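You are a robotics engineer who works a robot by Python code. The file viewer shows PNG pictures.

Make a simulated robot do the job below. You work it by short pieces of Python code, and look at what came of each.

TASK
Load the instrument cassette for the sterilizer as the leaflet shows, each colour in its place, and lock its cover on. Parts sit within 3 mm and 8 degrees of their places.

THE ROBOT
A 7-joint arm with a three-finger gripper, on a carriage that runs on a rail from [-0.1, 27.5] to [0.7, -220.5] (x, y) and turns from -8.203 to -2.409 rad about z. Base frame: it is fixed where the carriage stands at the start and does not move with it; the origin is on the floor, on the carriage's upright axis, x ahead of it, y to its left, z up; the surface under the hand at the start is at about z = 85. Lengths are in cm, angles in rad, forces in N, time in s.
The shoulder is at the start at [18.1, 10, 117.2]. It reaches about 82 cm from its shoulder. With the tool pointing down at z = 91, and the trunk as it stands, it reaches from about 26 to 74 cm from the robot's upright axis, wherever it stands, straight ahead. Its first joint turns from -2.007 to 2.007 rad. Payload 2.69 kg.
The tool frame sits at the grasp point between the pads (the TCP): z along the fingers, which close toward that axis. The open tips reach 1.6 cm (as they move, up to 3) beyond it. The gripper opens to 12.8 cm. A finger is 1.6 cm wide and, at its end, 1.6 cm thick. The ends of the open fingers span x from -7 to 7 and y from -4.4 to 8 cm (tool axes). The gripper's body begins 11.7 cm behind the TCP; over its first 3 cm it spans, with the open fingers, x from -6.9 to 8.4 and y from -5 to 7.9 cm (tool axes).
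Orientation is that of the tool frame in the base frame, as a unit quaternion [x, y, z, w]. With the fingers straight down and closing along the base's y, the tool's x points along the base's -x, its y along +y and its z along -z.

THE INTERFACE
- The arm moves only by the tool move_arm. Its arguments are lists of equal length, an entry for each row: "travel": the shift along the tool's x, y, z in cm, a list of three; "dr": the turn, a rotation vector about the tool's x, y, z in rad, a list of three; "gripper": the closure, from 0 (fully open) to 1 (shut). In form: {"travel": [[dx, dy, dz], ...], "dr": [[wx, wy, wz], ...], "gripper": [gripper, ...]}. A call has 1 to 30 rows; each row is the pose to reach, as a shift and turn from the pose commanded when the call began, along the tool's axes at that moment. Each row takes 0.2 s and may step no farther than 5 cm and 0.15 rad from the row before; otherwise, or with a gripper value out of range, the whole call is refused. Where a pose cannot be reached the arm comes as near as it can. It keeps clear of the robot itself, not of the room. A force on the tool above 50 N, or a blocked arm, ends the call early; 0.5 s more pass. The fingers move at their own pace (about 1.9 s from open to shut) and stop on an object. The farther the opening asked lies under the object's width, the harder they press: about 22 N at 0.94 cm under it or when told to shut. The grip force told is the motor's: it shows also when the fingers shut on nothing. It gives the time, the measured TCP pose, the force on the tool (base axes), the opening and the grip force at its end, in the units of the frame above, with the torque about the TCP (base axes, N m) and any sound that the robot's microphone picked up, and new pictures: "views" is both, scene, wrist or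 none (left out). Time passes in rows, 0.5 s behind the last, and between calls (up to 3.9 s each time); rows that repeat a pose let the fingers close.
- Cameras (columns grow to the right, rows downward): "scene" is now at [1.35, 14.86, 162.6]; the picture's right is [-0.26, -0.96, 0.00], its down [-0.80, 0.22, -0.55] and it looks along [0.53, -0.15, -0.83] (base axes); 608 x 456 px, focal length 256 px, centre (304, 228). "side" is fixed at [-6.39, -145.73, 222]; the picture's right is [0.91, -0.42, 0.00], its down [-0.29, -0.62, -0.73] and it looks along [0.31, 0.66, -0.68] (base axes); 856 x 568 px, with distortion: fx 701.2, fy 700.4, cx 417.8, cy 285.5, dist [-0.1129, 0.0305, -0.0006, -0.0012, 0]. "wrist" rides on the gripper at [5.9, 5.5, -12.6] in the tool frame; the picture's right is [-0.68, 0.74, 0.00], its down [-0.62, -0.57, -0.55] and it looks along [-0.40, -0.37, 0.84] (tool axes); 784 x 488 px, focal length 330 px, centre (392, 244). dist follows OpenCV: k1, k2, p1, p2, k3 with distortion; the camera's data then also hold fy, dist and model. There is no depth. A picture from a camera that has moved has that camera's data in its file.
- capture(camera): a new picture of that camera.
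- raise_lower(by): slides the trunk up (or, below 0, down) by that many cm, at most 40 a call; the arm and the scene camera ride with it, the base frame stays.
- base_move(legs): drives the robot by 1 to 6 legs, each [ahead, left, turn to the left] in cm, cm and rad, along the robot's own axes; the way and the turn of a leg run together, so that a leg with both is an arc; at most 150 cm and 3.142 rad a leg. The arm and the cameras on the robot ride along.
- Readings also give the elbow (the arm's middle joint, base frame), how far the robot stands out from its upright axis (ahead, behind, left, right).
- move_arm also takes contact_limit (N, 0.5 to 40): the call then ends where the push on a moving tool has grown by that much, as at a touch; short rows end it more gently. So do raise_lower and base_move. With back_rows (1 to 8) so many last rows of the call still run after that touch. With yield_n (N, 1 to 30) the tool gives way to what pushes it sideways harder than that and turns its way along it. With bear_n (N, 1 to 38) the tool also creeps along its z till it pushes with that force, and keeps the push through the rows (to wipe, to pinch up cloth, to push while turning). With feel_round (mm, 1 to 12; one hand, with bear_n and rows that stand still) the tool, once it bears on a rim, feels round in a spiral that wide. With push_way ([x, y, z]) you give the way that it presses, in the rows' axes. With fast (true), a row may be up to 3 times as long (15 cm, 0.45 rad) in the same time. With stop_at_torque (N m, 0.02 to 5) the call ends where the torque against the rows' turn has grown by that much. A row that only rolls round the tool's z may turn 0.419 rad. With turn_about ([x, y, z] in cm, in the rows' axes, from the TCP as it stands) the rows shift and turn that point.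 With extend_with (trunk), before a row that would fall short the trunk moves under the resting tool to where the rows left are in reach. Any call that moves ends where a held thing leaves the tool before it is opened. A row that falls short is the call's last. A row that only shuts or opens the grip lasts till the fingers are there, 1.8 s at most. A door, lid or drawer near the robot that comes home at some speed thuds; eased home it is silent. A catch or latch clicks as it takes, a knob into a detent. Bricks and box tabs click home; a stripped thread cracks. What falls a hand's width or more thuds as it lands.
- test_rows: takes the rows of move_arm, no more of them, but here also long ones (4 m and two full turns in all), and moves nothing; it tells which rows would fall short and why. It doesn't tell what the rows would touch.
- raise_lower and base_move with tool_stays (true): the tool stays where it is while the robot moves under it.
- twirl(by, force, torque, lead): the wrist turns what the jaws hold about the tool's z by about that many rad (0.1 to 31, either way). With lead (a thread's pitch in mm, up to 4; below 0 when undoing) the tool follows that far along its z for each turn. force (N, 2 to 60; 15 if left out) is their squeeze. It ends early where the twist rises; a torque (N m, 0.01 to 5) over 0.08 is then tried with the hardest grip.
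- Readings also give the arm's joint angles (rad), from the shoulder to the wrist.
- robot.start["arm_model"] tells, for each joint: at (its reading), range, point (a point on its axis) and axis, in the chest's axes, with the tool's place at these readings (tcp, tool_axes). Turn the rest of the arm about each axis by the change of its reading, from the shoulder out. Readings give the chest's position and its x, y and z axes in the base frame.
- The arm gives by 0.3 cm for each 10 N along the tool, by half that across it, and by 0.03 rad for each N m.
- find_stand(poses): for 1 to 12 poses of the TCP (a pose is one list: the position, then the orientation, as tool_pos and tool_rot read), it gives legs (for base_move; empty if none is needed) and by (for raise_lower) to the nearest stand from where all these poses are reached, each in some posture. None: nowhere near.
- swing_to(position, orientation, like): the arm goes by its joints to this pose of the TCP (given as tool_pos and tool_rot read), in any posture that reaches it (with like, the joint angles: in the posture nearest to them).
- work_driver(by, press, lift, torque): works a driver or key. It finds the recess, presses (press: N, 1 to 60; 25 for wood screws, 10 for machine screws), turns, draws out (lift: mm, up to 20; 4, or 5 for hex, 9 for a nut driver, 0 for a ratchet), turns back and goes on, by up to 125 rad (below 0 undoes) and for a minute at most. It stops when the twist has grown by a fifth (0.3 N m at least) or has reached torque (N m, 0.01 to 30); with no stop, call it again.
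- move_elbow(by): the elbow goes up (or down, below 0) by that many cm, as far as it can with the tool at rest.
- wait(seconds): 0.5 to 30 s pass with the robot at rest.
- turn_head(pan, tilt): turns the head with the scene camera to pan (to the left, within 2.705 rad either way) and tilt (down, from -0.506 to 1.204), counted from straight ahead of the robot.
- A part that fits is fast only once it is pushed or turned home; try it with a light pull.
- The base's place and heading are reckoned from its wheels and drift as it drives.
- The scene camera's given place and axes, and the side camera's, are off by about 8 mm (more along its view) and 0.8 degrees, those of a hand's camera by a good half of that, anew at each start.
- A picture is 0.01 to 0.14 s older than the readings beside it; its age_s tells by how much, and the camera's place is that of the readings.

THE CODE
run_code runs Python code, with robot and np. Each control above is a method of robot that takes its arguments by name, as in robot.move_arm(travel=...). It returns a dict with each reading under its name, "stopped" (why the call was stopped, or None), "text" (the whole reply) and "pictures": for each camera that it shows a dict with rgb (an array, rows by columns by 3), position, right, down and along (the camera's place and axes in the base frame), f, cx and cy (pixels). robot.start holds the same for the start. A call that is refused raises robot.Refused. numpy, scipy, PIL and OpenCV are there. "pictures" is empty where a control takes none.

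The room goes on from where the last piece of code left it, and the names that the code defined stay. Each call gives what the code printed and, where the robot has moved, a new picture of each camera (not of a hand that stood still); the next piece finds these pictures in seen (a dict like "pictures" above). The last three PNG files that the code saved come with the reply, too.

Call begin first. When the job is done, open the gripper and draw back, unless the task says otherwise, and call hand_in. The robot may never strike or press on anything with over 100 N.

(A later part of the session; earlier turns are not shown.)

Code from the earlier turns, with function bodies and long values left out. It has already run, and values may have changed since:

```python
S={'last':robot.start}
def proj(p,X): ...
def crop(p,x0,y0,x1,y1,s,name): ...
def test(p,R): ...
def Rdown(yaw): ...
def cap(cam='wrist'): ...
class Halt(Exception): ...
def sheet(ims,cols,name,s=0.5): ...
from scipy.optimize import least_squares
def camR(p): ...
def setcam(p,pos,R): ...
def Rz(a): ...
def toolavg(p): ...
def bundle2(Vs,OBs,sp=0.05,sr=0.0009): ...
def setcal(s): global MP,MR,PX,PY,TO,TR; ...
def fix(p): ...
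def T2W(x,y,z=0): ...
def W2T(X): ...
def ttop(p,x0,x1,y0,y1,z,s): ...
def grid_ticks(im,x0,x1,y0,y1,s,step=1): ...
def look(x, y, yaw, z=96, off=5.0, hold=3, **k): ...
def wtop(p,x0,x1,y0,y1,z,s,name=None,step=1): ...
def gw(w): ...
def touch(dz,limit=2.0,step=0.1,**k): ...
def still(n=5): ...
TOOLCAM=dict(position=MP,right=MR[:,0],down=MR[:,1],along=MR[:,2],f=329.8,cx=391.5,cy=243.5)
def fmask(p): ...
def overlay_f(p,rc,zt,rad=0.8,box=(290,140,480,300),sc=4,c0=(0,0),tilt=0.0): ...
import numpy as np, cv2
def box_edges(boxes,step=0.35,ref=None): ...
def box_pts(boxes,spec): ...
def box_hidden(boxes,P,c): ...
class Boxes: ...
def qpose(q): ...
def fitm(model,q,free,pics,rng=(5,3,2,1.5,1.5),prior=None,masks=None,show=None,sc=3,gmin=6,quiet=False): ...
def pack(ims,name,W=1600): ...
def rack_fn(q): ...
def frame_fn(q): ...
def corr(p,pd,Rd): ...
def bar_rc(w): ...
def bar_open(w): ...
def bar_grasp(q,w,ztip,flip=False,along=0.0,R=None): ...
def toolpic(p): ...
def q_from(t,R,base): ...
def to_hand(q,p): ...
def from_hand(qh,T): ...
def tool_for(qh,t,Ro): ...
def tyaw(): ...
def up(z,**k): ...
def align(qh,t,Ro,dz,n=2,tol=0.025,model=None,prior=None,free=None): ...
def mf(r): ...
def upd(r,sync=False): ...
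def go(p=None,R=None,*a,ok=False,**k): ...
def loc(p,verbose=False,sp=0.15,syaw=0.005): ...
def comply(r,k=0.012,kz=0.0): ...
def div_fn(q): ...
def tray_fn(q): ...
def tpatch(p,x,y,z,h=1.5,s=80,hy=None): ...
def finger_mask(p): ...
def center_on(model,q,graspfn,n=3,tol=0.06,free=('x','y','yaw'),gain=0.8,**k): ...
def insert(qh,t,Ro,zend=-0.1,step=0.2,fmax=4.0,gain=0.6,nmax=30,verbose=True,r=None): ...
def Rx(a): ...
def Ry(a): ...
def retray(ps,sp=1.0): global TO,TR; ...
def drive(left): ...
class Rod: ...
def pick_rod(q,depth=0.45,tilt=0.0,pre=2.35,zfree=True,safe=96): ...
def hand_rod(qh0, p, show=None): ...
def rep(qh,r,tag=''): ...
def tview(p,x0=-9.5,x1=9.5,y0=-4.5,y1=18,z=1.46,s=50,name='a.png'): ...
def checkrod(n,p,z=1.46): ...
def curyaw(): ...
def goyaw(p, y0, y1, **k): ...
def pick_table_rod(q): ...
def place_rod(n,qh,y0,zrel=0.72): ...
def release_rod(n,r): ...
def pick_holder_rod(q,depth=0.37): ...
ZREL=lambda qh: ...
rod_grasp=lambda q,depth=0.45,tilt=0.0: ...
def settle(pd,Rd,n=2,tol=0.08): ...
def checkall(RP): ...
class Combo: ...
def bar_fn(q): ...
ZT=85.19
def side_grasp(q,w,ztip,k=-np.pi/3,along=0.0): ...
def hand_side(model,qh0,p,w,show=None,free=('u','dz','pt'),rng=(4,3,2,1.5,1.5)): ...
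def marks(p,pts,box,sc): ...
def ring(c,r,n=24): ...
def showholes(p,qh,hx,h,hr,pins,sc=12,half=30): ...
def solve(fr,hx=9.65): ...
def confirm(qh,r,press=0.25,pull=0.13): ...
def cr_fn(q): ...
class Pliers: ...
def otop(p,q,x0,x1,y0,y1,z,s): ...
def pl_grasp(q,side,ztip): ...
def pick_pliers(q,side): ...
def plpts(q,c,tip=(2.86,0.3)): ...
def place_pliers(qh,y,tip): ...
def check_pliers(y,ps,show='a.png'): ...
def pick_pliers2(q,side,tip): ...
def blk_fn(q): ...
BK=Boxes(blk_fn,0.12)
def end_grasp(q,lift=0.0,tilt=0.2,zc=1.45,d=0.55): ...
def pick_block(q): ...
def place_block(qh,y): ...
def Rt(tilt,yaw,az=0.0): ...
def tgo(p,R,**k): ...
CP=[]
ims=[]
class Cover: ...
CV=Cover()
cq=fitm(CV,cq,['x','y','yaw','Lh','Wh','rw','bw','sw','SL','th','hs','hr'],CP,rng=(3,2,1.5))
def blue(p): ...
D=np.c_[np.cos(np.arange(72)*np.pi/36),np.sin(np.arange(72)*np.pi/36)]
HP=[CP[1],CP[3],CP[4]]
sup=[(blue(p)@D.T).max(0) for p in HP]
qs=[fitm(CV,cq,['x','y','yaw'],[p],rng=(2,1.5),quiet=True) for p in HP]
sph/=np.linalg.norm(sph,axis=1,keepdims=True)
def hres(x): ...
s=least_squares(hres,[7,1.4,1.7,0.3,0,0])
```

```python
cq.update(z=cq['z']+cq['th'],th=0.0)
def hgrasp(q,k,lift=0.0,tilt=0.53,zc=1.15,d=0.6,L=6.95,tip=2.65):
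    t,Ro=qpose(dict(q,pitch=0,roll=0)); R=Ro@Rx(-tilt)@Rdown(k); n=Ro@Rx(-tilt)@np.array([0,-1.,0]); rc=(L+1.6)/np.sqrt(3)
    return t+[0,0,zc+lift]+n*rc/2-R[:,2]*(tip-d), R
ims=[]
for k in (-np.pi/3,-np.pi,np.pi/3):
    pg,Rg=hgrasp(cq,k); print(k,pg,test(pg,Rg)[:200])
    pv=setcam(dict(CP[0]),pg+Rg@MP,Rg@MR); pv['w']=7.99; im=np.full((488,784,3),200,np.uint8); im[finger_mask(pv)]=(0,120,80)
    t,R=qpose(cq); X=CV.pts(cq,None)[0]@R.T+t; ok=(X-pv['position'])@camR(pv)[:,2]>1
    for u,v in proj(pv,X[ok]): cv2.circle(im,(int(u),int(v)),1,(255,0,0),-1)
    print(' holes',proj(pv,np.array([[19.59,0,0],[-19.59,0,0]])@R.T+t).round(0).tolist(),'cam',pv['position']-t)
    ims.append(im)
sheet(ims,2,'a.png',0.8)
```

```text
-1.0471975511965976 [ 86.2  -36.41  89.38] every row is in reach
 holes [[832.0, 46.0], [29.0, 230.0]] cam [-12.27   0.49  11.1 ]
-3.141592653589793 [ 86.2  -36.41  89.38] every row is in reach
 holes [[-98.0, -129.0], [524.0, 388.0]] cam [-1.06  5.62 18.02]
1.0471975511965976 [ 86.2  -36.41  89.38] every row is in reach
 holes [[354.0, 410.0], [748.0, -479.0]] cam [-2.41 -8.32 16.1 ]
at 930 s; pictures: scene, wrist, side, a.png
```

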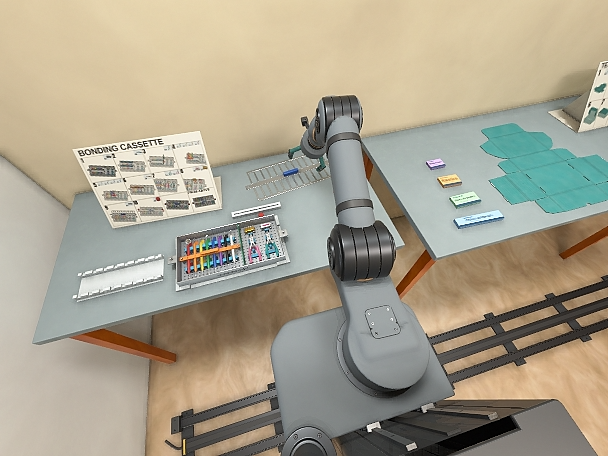

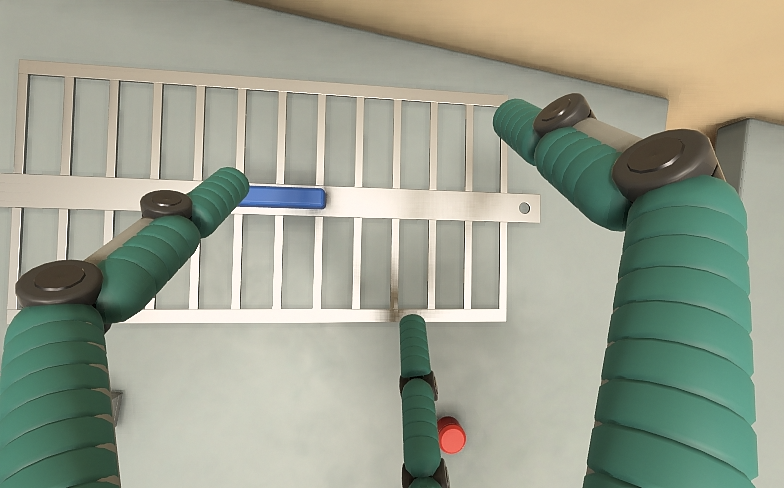

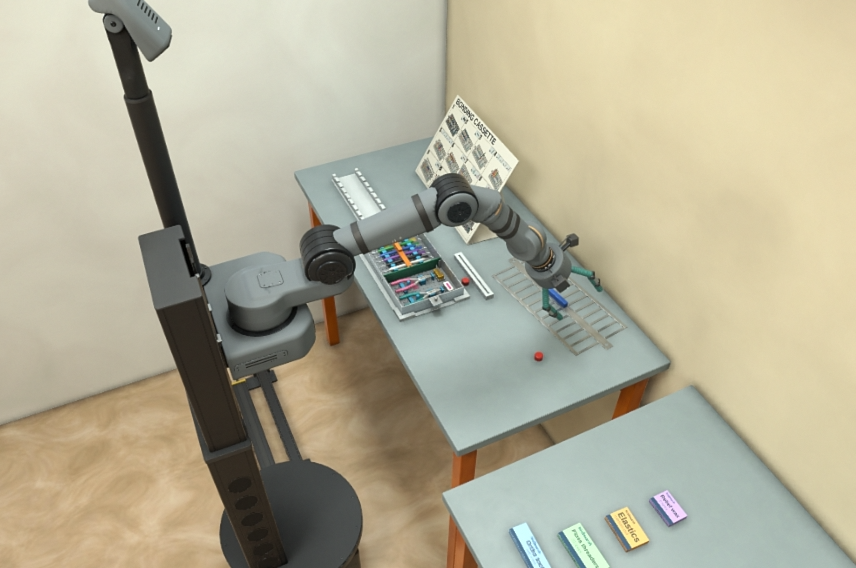

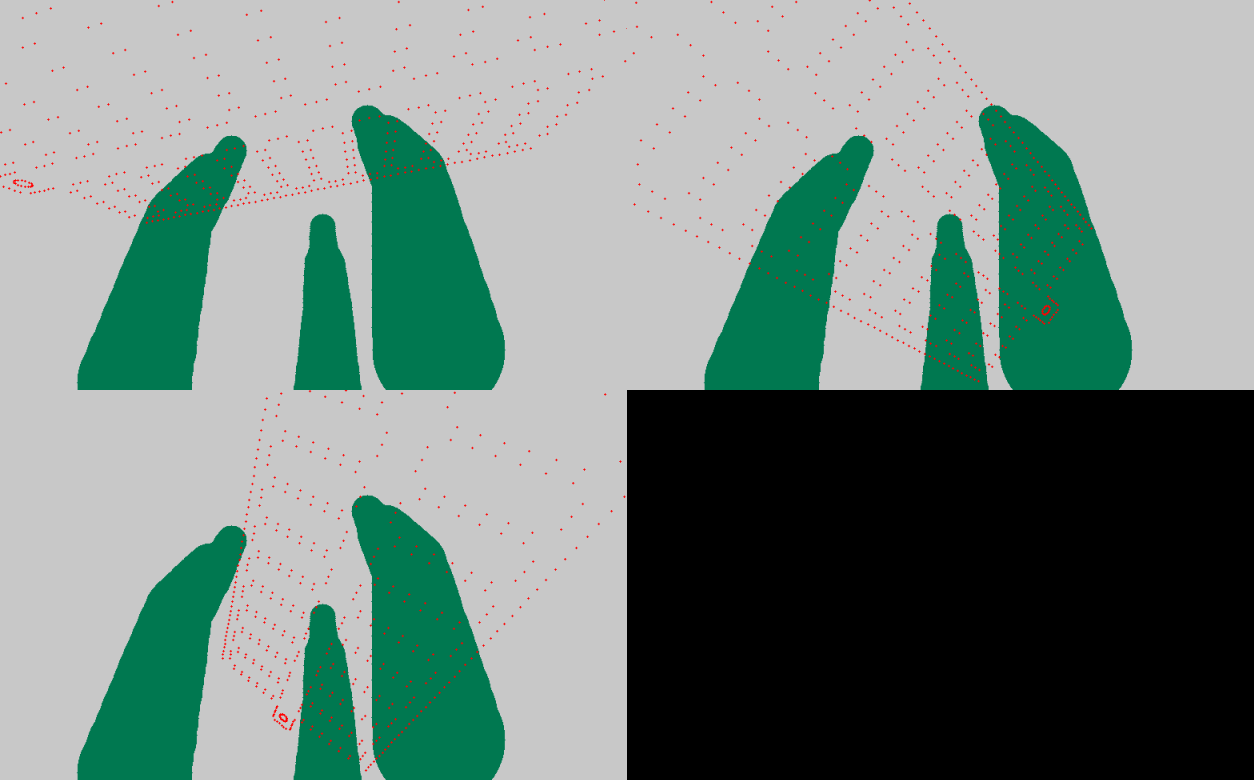

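```python
tgo([70,-34,99],Rt(0.3,-0.9),g=gw(7.5),step=2.5,ang=0.1)
tgo([58,-24,99],Rdown(0.0),step=2.5,ang=0.1)
SP=[]
s1=T2W(0,-19.55,0); s2=T2W(0,19.55,0)
SP.append(look(s1[0],s1[1],0.0,z=96,off=0))
SP.append(look(s1[0],s1[1],1.3,z=96,off=4))
go([54,-20,98],Rdown(2.3),quiet=True)
SP.append(look(s1[0],s1[1],2.4,z=96,off=3))
SP.append(look(*T2W(0,-8,0)[:2],2.4,z=98,off=4))
SP.append(look(*T2W(0,8,0)[:2],2.4,z=98,off=6))
SP.append(look(s2[0],s2[1],2.4,z=96,off=10))
SP.append(look(s2[0],s2[1],1.6,z=96,off=10))
retray(SP[2:6])
SP=[loc(p,True) for p in SP]
a=np.arange(24)*np.pi/12
ims=[]
for p,sg in zip([SP[i] for i in (0,1,2,5,6)],(-1,-1,-1,1,1)):
    u,v=proj(p,T2W(0,sg*19.55,4.2)).astype(int)
    pts=[(np.array([T2W(0.38*np.cos(b),sg*19.55+0.38*np.sin(b),z) for b in a]),c) for z,c in((3.75,(255,0,255)),(4.85,(0,255,0)))]
    ims.append(marks(p,pts,(max(u-32,0),max(v-32,0),u+32,v+32),8))
pack(ims,'a.png')
sheet([SP[3],SP[4]],2,'b.png',1.0)
```

```text
tray [[52.66, -6.41, 85.42], [52.7, -6.38, 85.43], [52.64, -6.36, 85.45], [52.7, -6.38, 85.42]] [ 0.  0. -0. -0.]
tray [[52.66, -6.41, 85.42], [52.7, -6.38, 85.43], [52.64, -6.36, 85.45], [52.7, -6.38, 85.42]] [ 0.  0. -0. -0.]
TO [52.68 -6.38 85.43] yaw 0.004160234508698128
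loc: few dots 7
loc n 43 d [0.05 0.07 0.07] [ 0.06 -0.46  1.66] rms 0.20
loc n 46 d [0.01 0.05 0.02] [-0.69  0.19 -0.56] rms 0.14
loc n 58 d [-0.05  0.03  0.02] [-1.48 -0.16 -1.35] rms 0.16
loc n 24 d [ 0.03 -0.03 -0.02] [ 0.37 -0.02  1.31] rms 0.11
loc n 17 d [-0.04 -0.    0.  ] [ 0.09 -0.22  0.59] rms 0.22
loc n 17 d [-0.03 -0.05  0.05] [ 0.23 -0.21 -0.55] rms 0.19
at 951 s; pictures: scene, wrist, side, a.png, b.png
```

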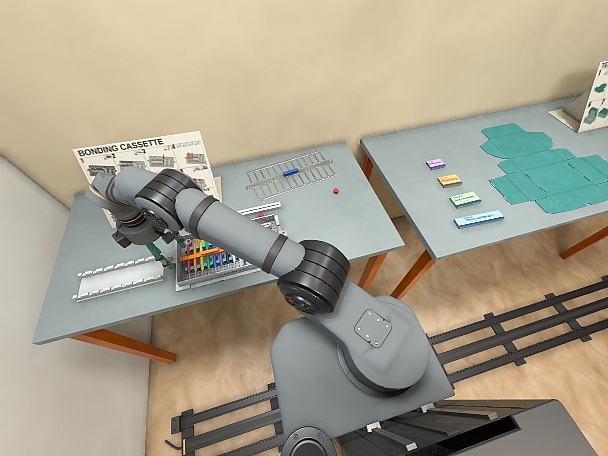

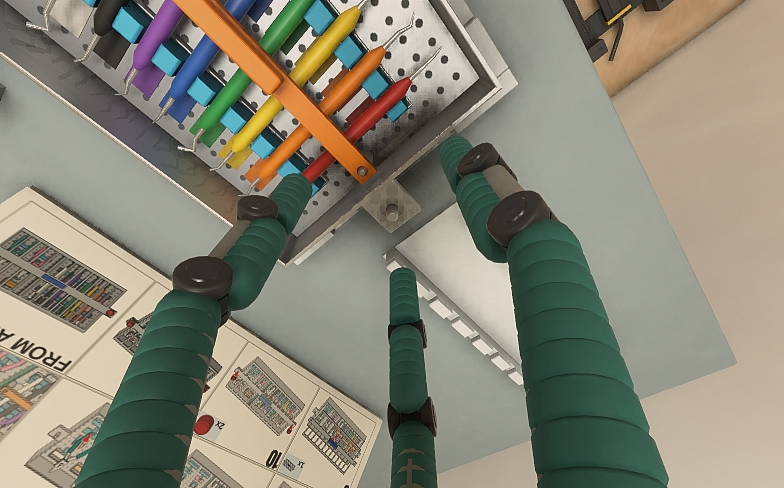

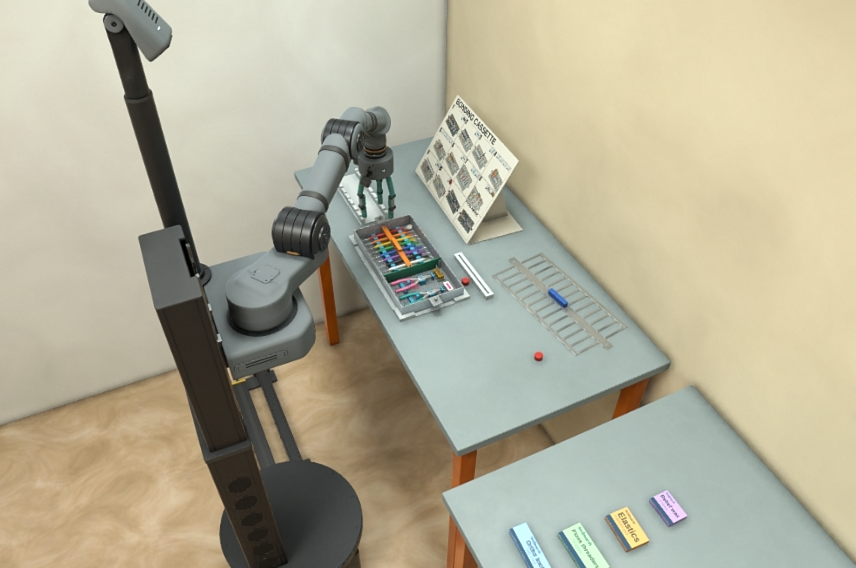

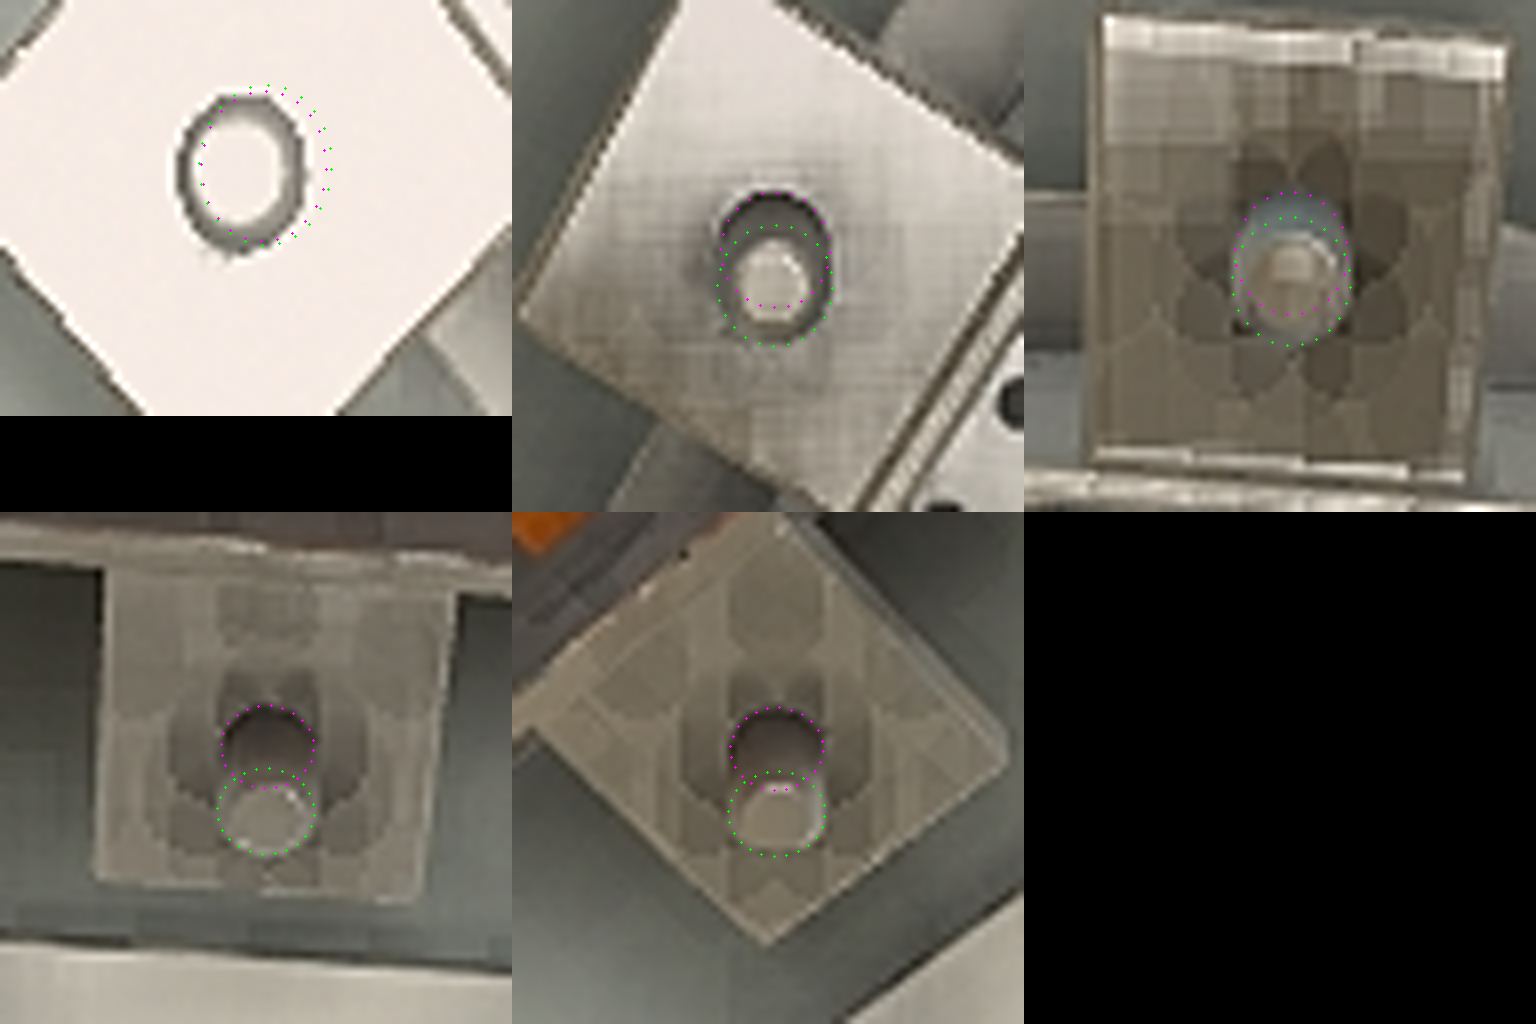

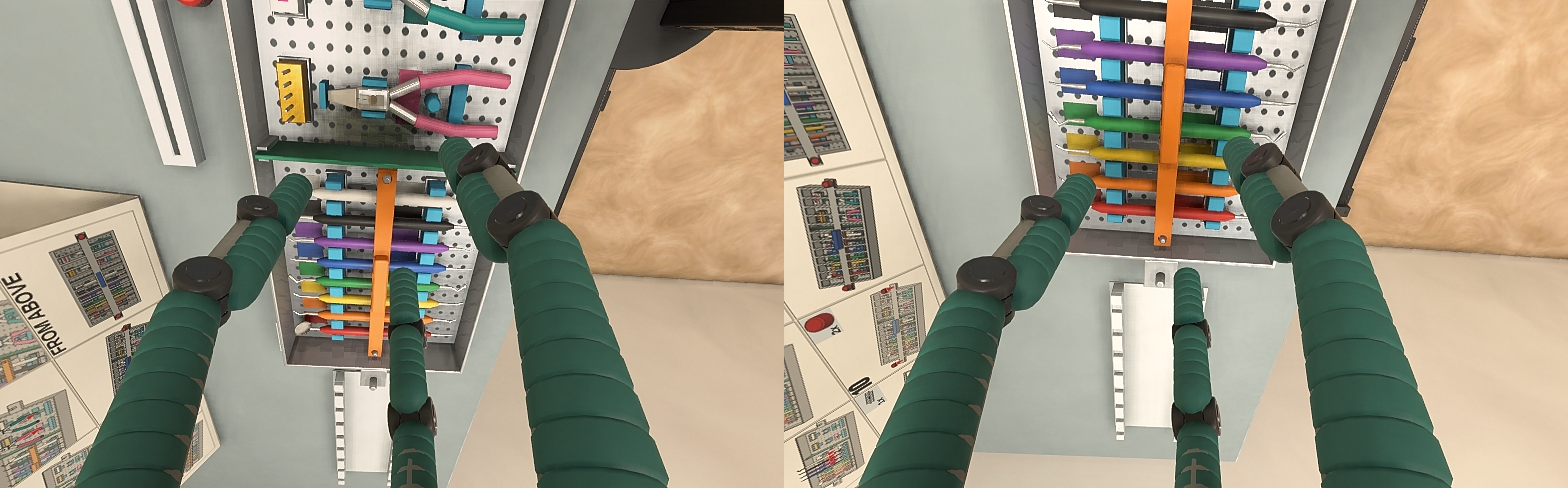

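```python
go([52,4,100],Rdown(0.8),quiet=True)
F1=loc(look(*T2W(0,7,0)[:2],0.78,z=101,off=1.5),True)
F2=loc(look(*T2W(0,-8,0)[:2],0.78,z=101,off=1.5),True)
sheet([cv2.rotate(F1['rgb'],cv2.ROTATE_180),cv2.rotate(F2['rgb'],cv2.ROTATE_180)],1,'c.png',1.6)
try: checkall([F1,SP[4]])
except Exception as e: print(e)
```

```text
loc n 40 d [0.01 0.01 0.03] [0.26 0.52 1.1 ] rms 0.12
loc n 45 d [-0.06 -0.02 -0.01] [-0.15  0.6   2.  ] rms 0.12
red [0.01 0.07 1.54] yaw -0.004 pitch -0.010
orange [0.07 0.07 1.58] yaw -0.001 pitch -0.002
yellow [-0.12  0.03  1.55] yaw -0.009 pitch -0.024
green [0.09 0.1  1.42] yaw -0.004 pitch -0.038
blue [-0.16  0.1   1.41] yaw -0.005 pitch -0.037
purple [-0.02  0.09  1.44] yaw -0.003 pitch -0.027
black [-0.08  0.07  1.41] yaw -0.000 pitch -0.019
white [-0.09  0.09  1.77] yaw -0.016 pitch 0.044
at 956 s; pictures: scene, wrist, side, c.png
```

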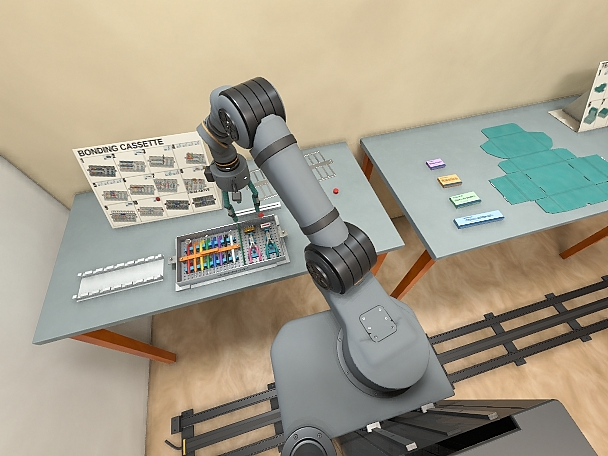

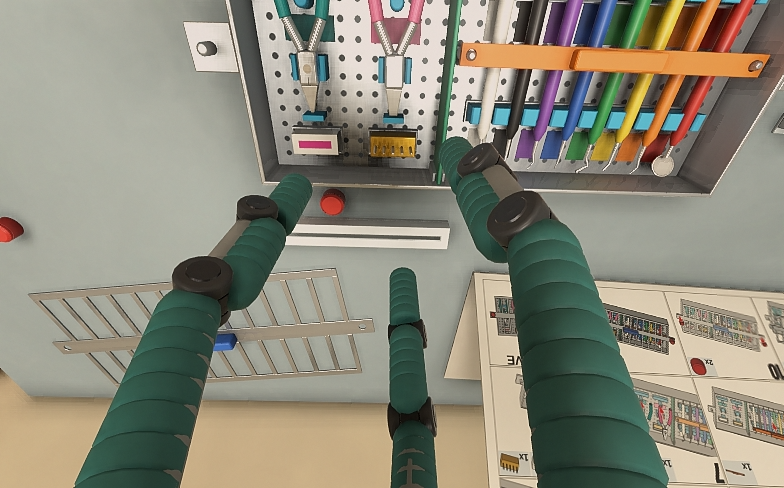

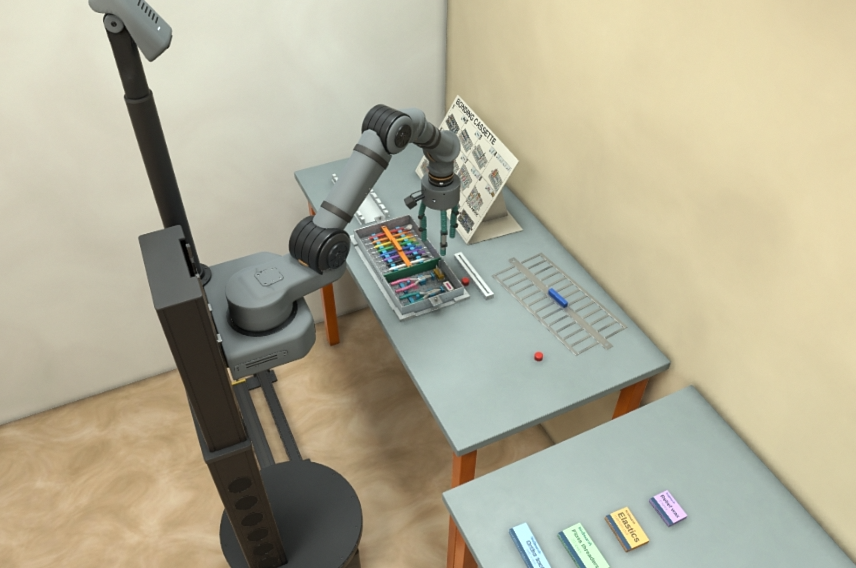

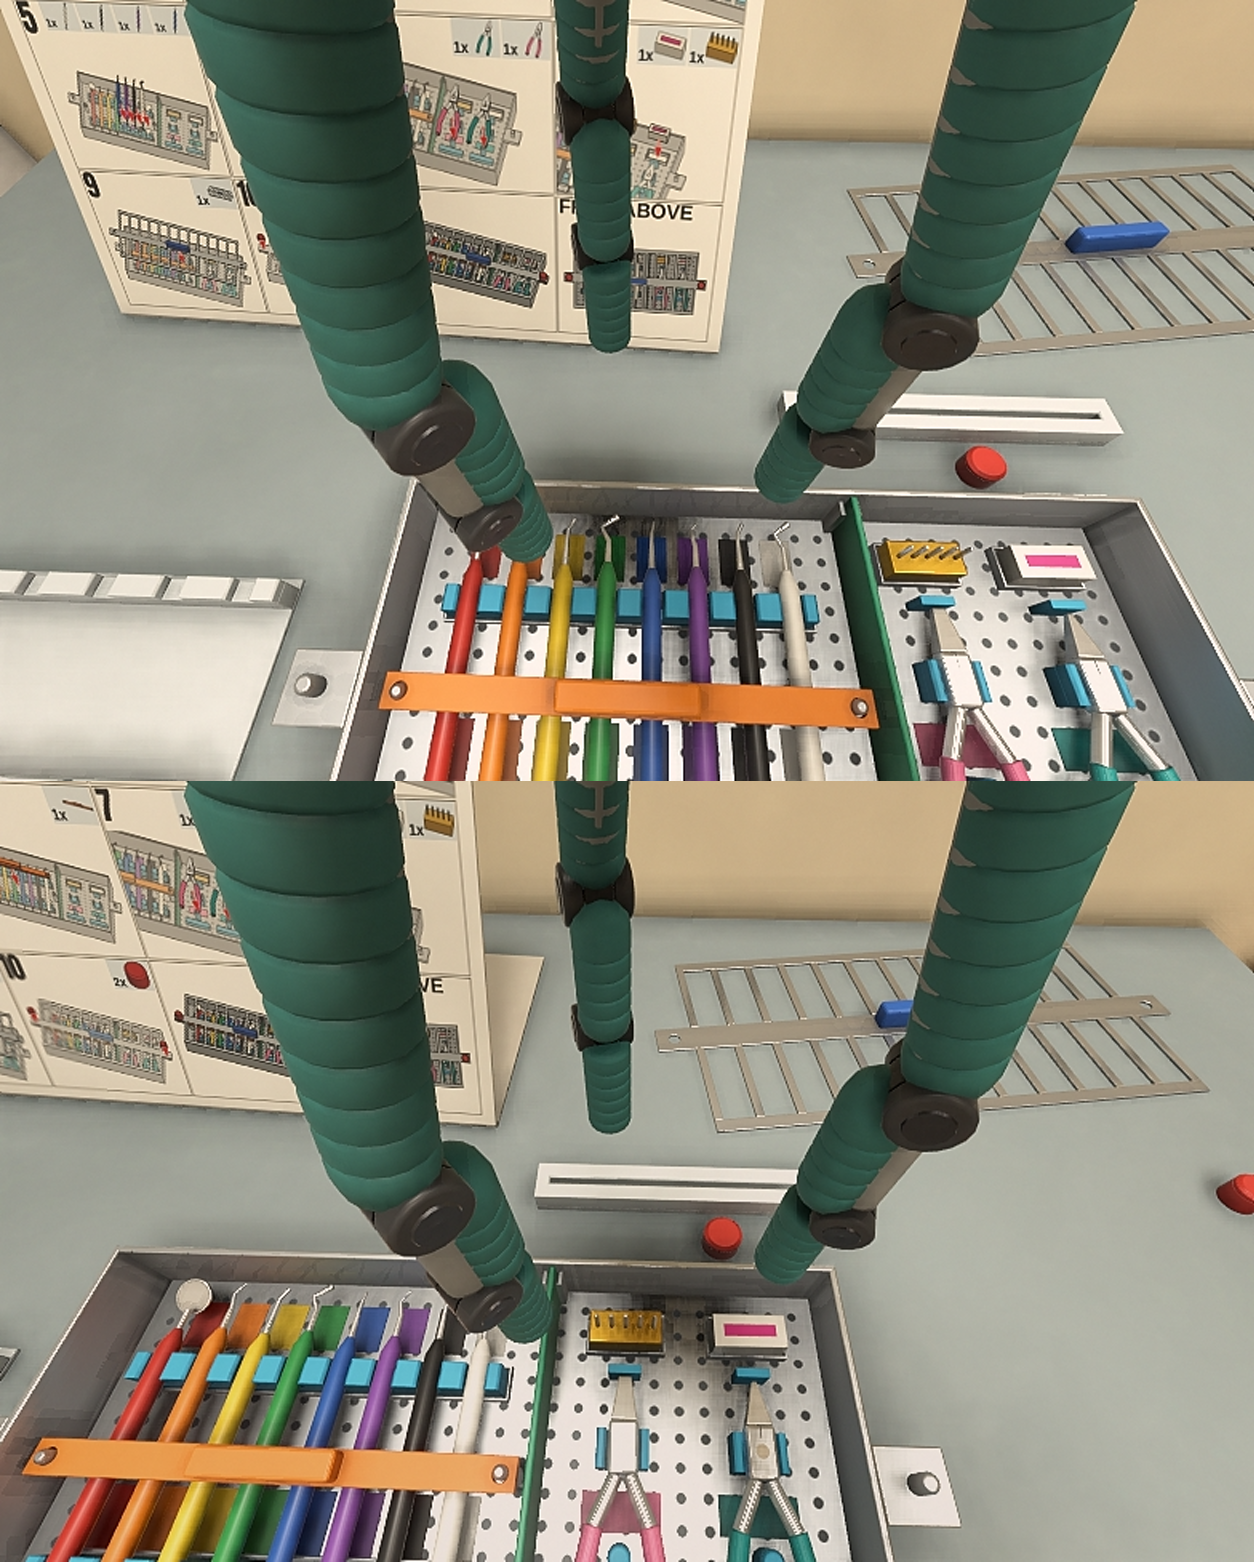

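```python
checkall([F1,F2,SP[3],SP[4]])
c=T2W(0,0,3.95); tq=dict(cq,x=c[0],y=c[1],z=c[2],yaw=tyaw()+np.pi/2)
pg,Rg=hgrasp(tq,-np.pi/3,lift=1.5); print(pg)
tgo(pg+[0,0,5],Rg,g=gw(8.3),step=2,ang=0.08); print(S['last']['joint angles'],S['last']['elbow'])
r=tgo(pg,Rg,step=1,hold=3); print(r['joint angles'],r['elbow'],r['gripper_width'])
p=loc(cap(),True); print(p['T'][0]-pg)
if 'ob' in p:
    im=p['rgb'].copy()
    for u,v in p['ob'][1]: cv2.circle(im,(int(u),int(v)),4,(255,0,255),1)
    t_,R_=qpose(tq); X=CV.pts(tq,None)[0]@R_.T+t_+[0,0,1.5]
    for u,v in proj(p,X): cv2.circle(im,(int(u),int(v)),1,(255,255,0),-1)
    sheet([im],1,'a.png',2)
```

```text
red [0.01 0.06 1.56] yaw -0.001 pitch -0.002
orange [0.12 0.07 1.57] yaw -0.001 pitch -0.002
yellow [-0.09  0.03  1.54] yaw -0.005 pitch -0.005
green [0.11 0.08 1.55] yaw 0.002 pitch 0.001
blue [-0.15  0.08  1.56] yaw -0.000 pitch -0.009
purple [-0.03  0.09  1.57] yaw -0.002 pitch -0.005
black [-0.09  0.08  1.52] yaw -0.000 pitch -0.008
white [-0.1   0.04  1.6 ] yaw -0.003 pitch 0.001
[53.77 -6.38 95.04]
[-0.188, -0.791, 0.672, 2.122, -1.641, 0.499, 1.751] [33.11, -15.99, 145.13]
[-0.063, -0.953, 0.857, 2.026, -1.798, 0.513, 1.957] [34.62, -14.58, 140.85] 8.29
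loc n 24 d [ 0.   -0.02  0.04] [-0.87  0.8  -0.38] rms 0.24
[-0.06 -0.01 -0.03]
at 960 s; pictures: scene, wrist, side, a.png
```

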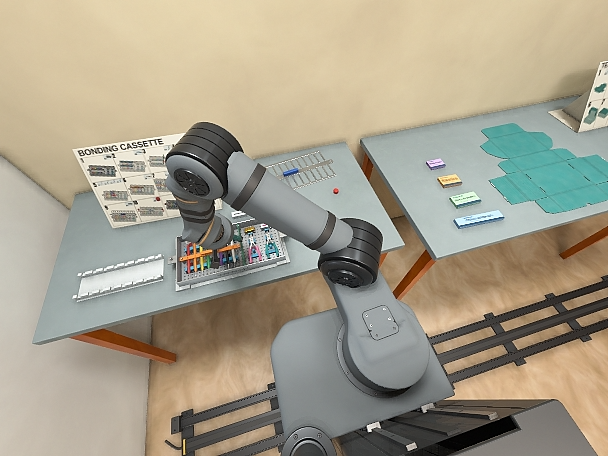

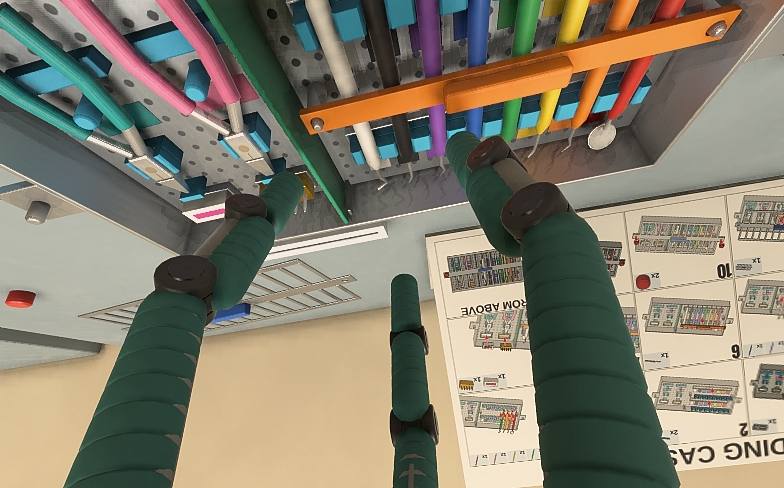

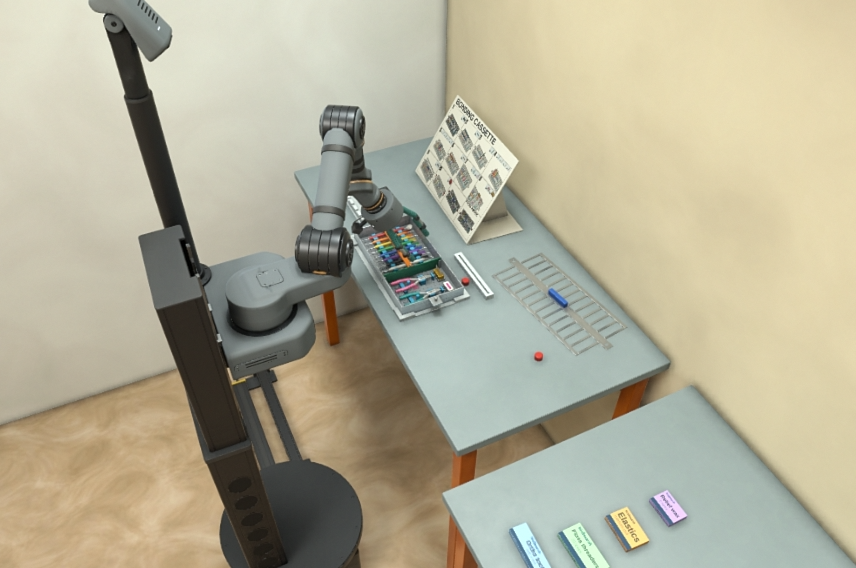

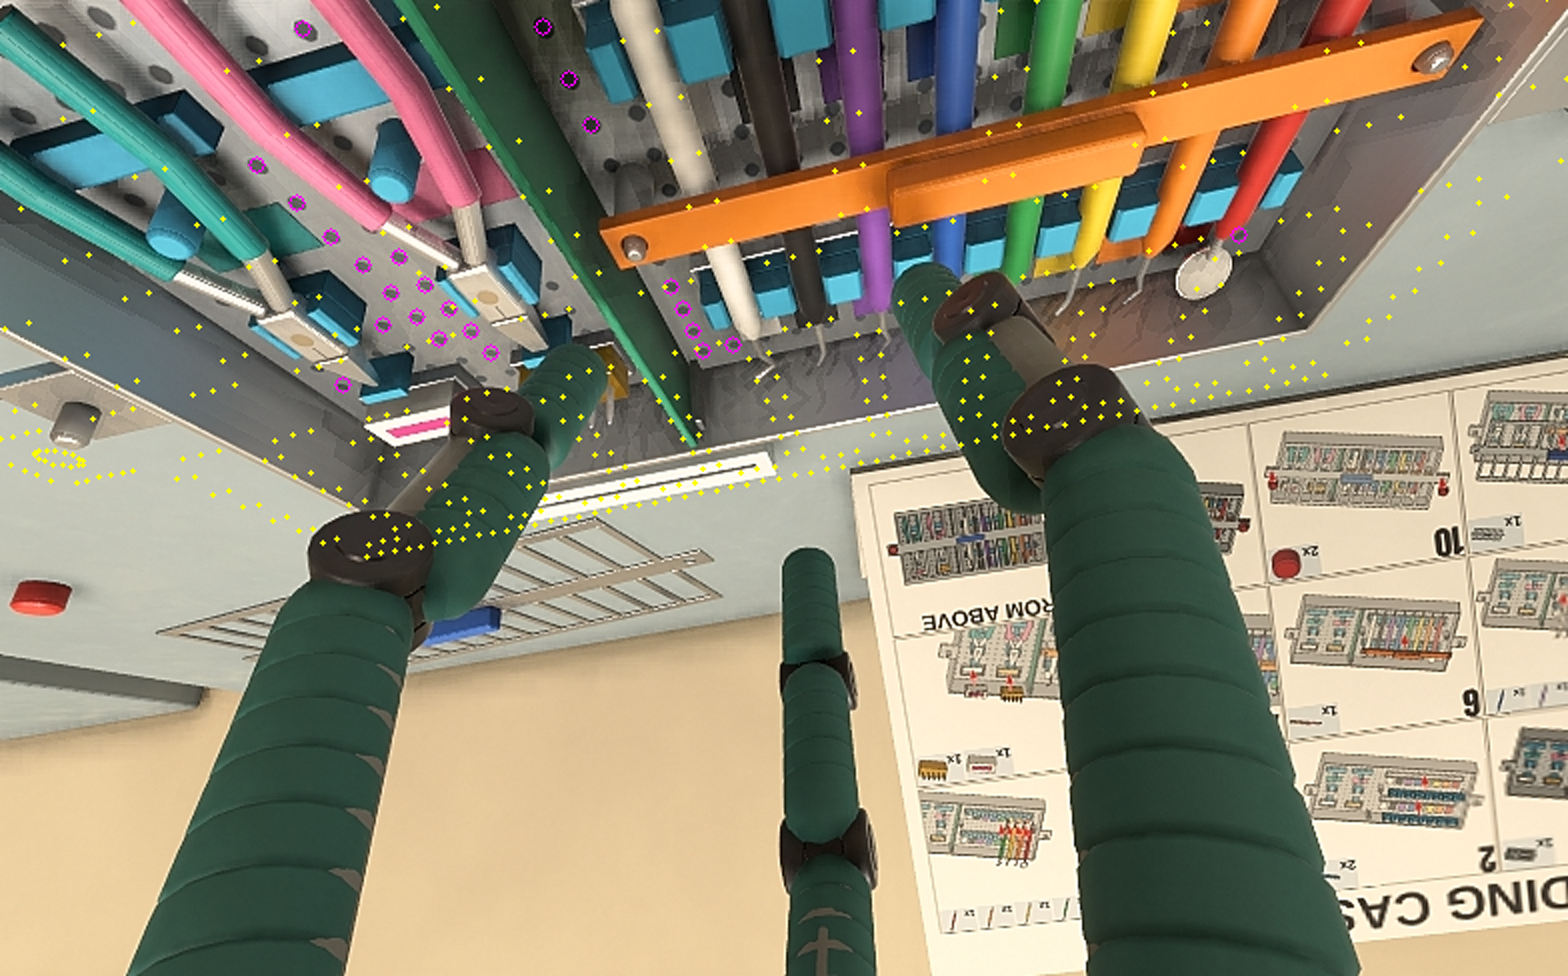

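```python
a=np.arange(40)*np.pi/20; ims=[]
for ang in (90,210,330):
    rc=8.29/2+0.8; c=rc*np.array([np.cos(np.radians(ang)),np.sin(np.radians(ang))])
    tp=dict(TOOLCAM,rgb=p['rgb']); u,v=proj(tp,np.r_[c,2.3]).astype(int)
    pts=[(np.c_[c[0]+.8*np.cos(a),c[1]+.8*np.sin(a),np.full(40,z)],col) for z,col in((2.3,(255,255,0)),(2.8,(255,0,255)))]
    ims.append(marks(tp,pts,(u-30,v-30,u+30,v+30),8))
pack(ims,'a.png')
up(101,step=1.5)
pg,Rg=hgrasp(cq,-np.pi/3)
tgo([68,-30,100],Rg,g=gw(9.4),step=2.0,ang=0.08)
r=tgo(pg+[-1.5,0,5],Rg,step=2.0,hold=2); print(r['joint angles'])
print(test(pg+[0,0,3],Rg), test(pg,Rg))
```

```text
[-0.122, 0.211, 1.272, 0.944, -2.728, -0.49, 2.276]
every row is in reach every row is in reach
at 967 s; pictures: scene, wrist, side, a.png
```

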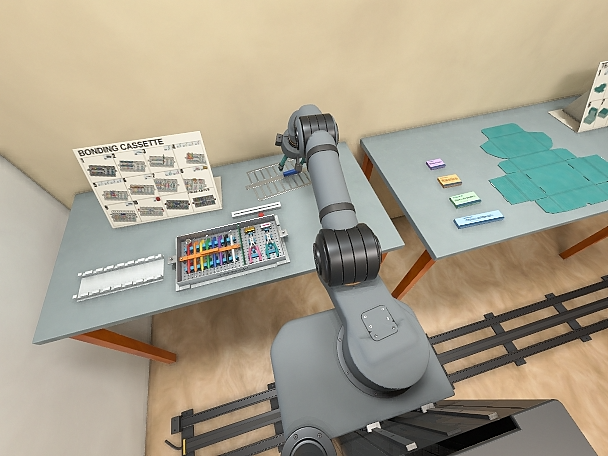

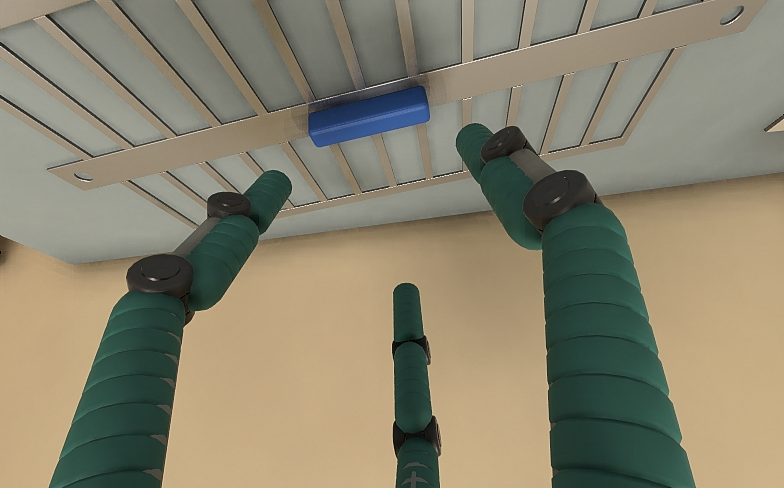

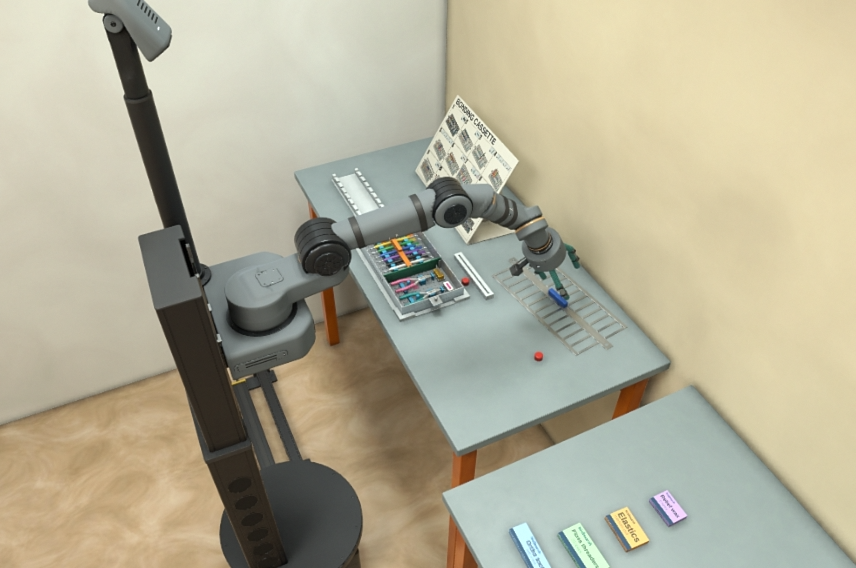

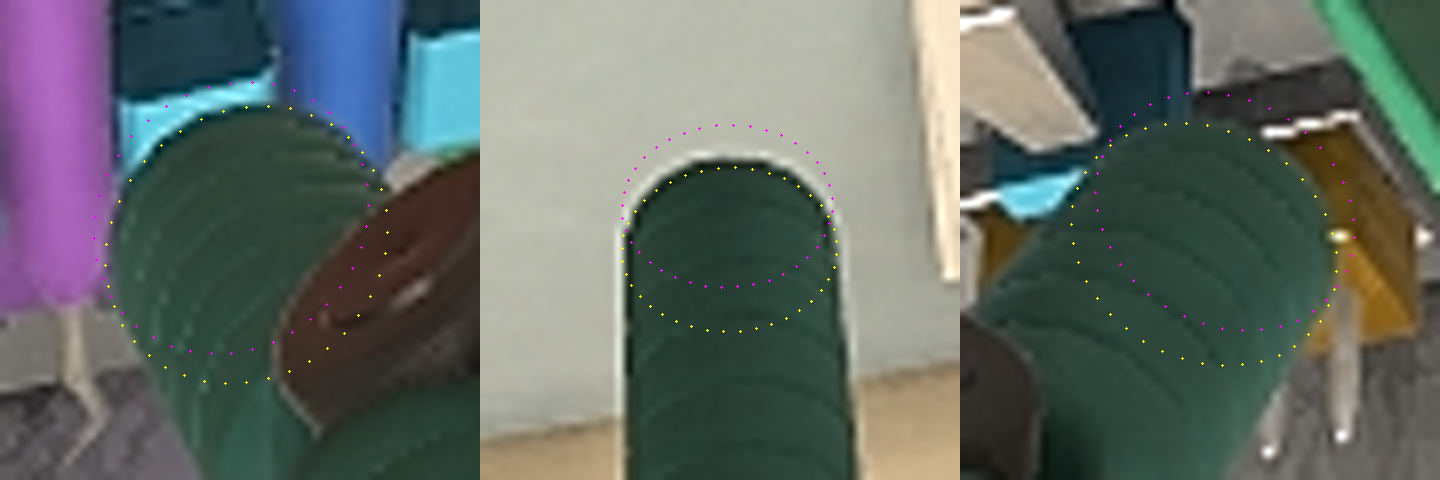

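```python
def tipz(p):
    rc=p['w']/2+0.8; c=rc*np.array([np.cos(np.radians(210)),np.sin(np.radians(210))]); zs=np.arange(0.5,3.8,0.02)
    e=c/np.linalg.norm(c); cam=MP[:2]; d=(cam-c)/np.linalg.norm(cam-c)
    uv=proj(TOOLCAM,np.c_[np.tile(c+0.8*d,(len(zs),1)),zs]).astype(np.float32); col=cv2.remap(p['rgb'].astype(np.float32),uv[None,:,0],uv[None,:,1],cv2.INTER_LINEAR)[0]
    g=np.abs(np.gradient(col[:,0])); return zs[g.argmax()]
pn=fix(cap())
for q_ in (CP[0],CP[1],CP[2],SP[1],F2,p,pn,CP[3]): print(q_['w'],round(tipz(q_),2))
cq=fitm(CV,cq,['x','y','z','yaw'],[pn],rng=(3,2,1.5))
r=tgo(pg+[0,0,3],Rg,step=0.8,hold=3); print(r['joint angles'])
p,cq=center_on(CV,cq,lambda q:hgrasp(q,-np.pi/3,lift=2.5,tip=2.5),n=2,free=('x','y','z','yaw')); print(S['last']['joint angles'],cq)
```

```text
4.78 2.66
4.78 2.66
4.78 2.66
7.51 2.5
7.51 2.56
8.29 2.42
9.41 2.24
12.8 1.34
{'x': 85.25, 'y': -36.56, 'z': 85.23, 'yaw': 1.7118} n [381] med 0.21
[-0.087, 0.164, 1.405, 0.724, -2.761, -0.585, 2.372]
centre err [ 0.18  0.12 -0.63] mrad [ 0.08 -0.03  1.58]
centre err [ 0.02  0.03 -0.16] mrad [ 0.2  -0.32  1.64]
centre err [ 0.05 -0.09  0.05] mrad [ 0.46 -0.63  1.99]
[-0.084, 0.154, 1.435, 0.688, -2.766, -0.592, 2.386] {'x': 85.2510383188762, 'y': -36.56924210583872, 'z': 85.18947790787703, 'yaw': 1.7107008912418953, 'Lh': 18.11232091411536, 'Wh': 9.29534689981731, 'rw': 0.9819557443719161, 'bw': 0.5715804813164123, 'sw': 1.1676610142632964, 'SL': 20.991795441048023, 'th': 0.0, 'hs': 19.58600654693833, 'hr': 0.46026277545641714}
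at 970 s; pictures: scene, wrist, side
```

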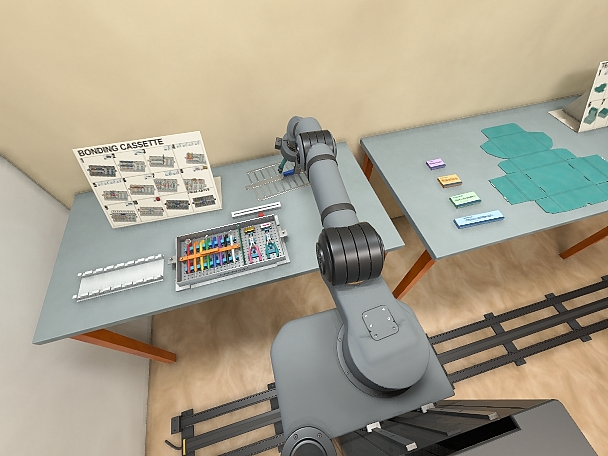

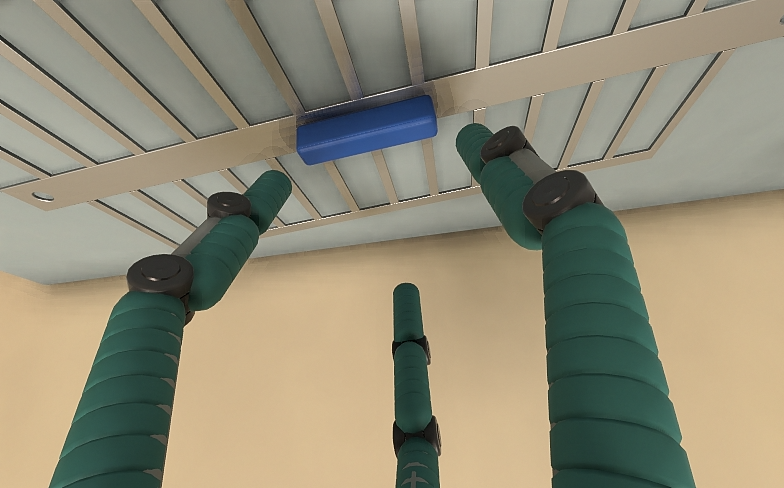

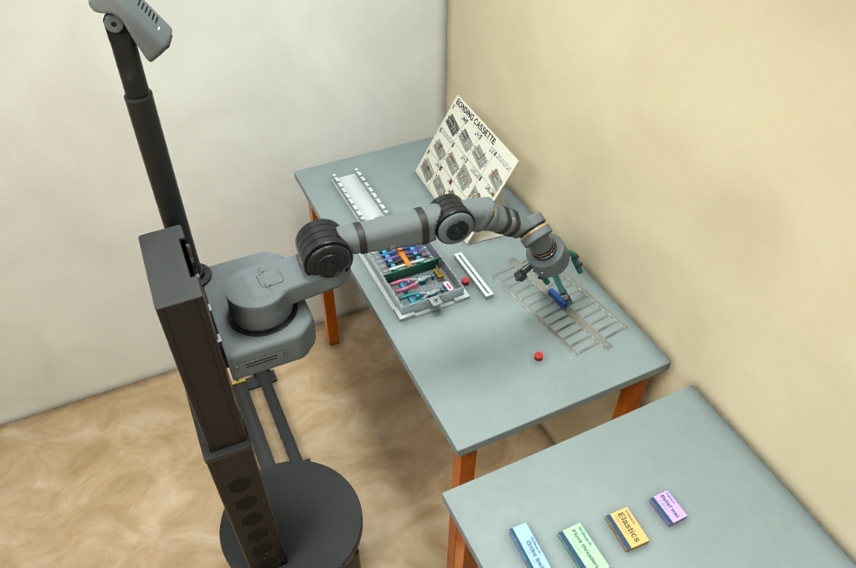

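```python
GF=lambda q:hgrasp(q,-np.pi/3,tip=2.55)
r=go(S['cp']+[0,0,-2.1],step=0.25,contact_limit=3,hold=3,quiet=True); print(mf(r),r['joint angles'])
p,cq=center_on(CV,cq,GF,n=3,free=('x','y','z','yaw')); print(S['last']['joint angles'],mf(S['last']),cq['z'])
fitm(CV,cq,['x','y','z','yaw','pitch','roll'],[p],rng=(2,1.5))
crop(p,220,70,540,260,4,'a.png');
```

```text
[-0.11  0.02  0.39] [-0.065, 0.127, 1.515, 0.595, -2.775, -0.606, 2.407]
centre err [-0.09 -0.12 -0.38] mrad [-0.38  0.12  1.59]
centre err [-0.04 -0.02 -0.05] mrad [-0.47  0.96  1.66]
[-0.061, 0.126, 1.524, 0.588, -2.773, -0.602, 2.403] [-0.21 -0.27 -0.41] 85.23942248210226
{'x': 85.26, 'y': -36.6, 'z': 85.24, 'yaw': 1.7096, 'pitch': 0.0006, 'roll': -0.0039} n [312] med 0.19
at 974 s; pictures: scene, wrist, side, a.png
```

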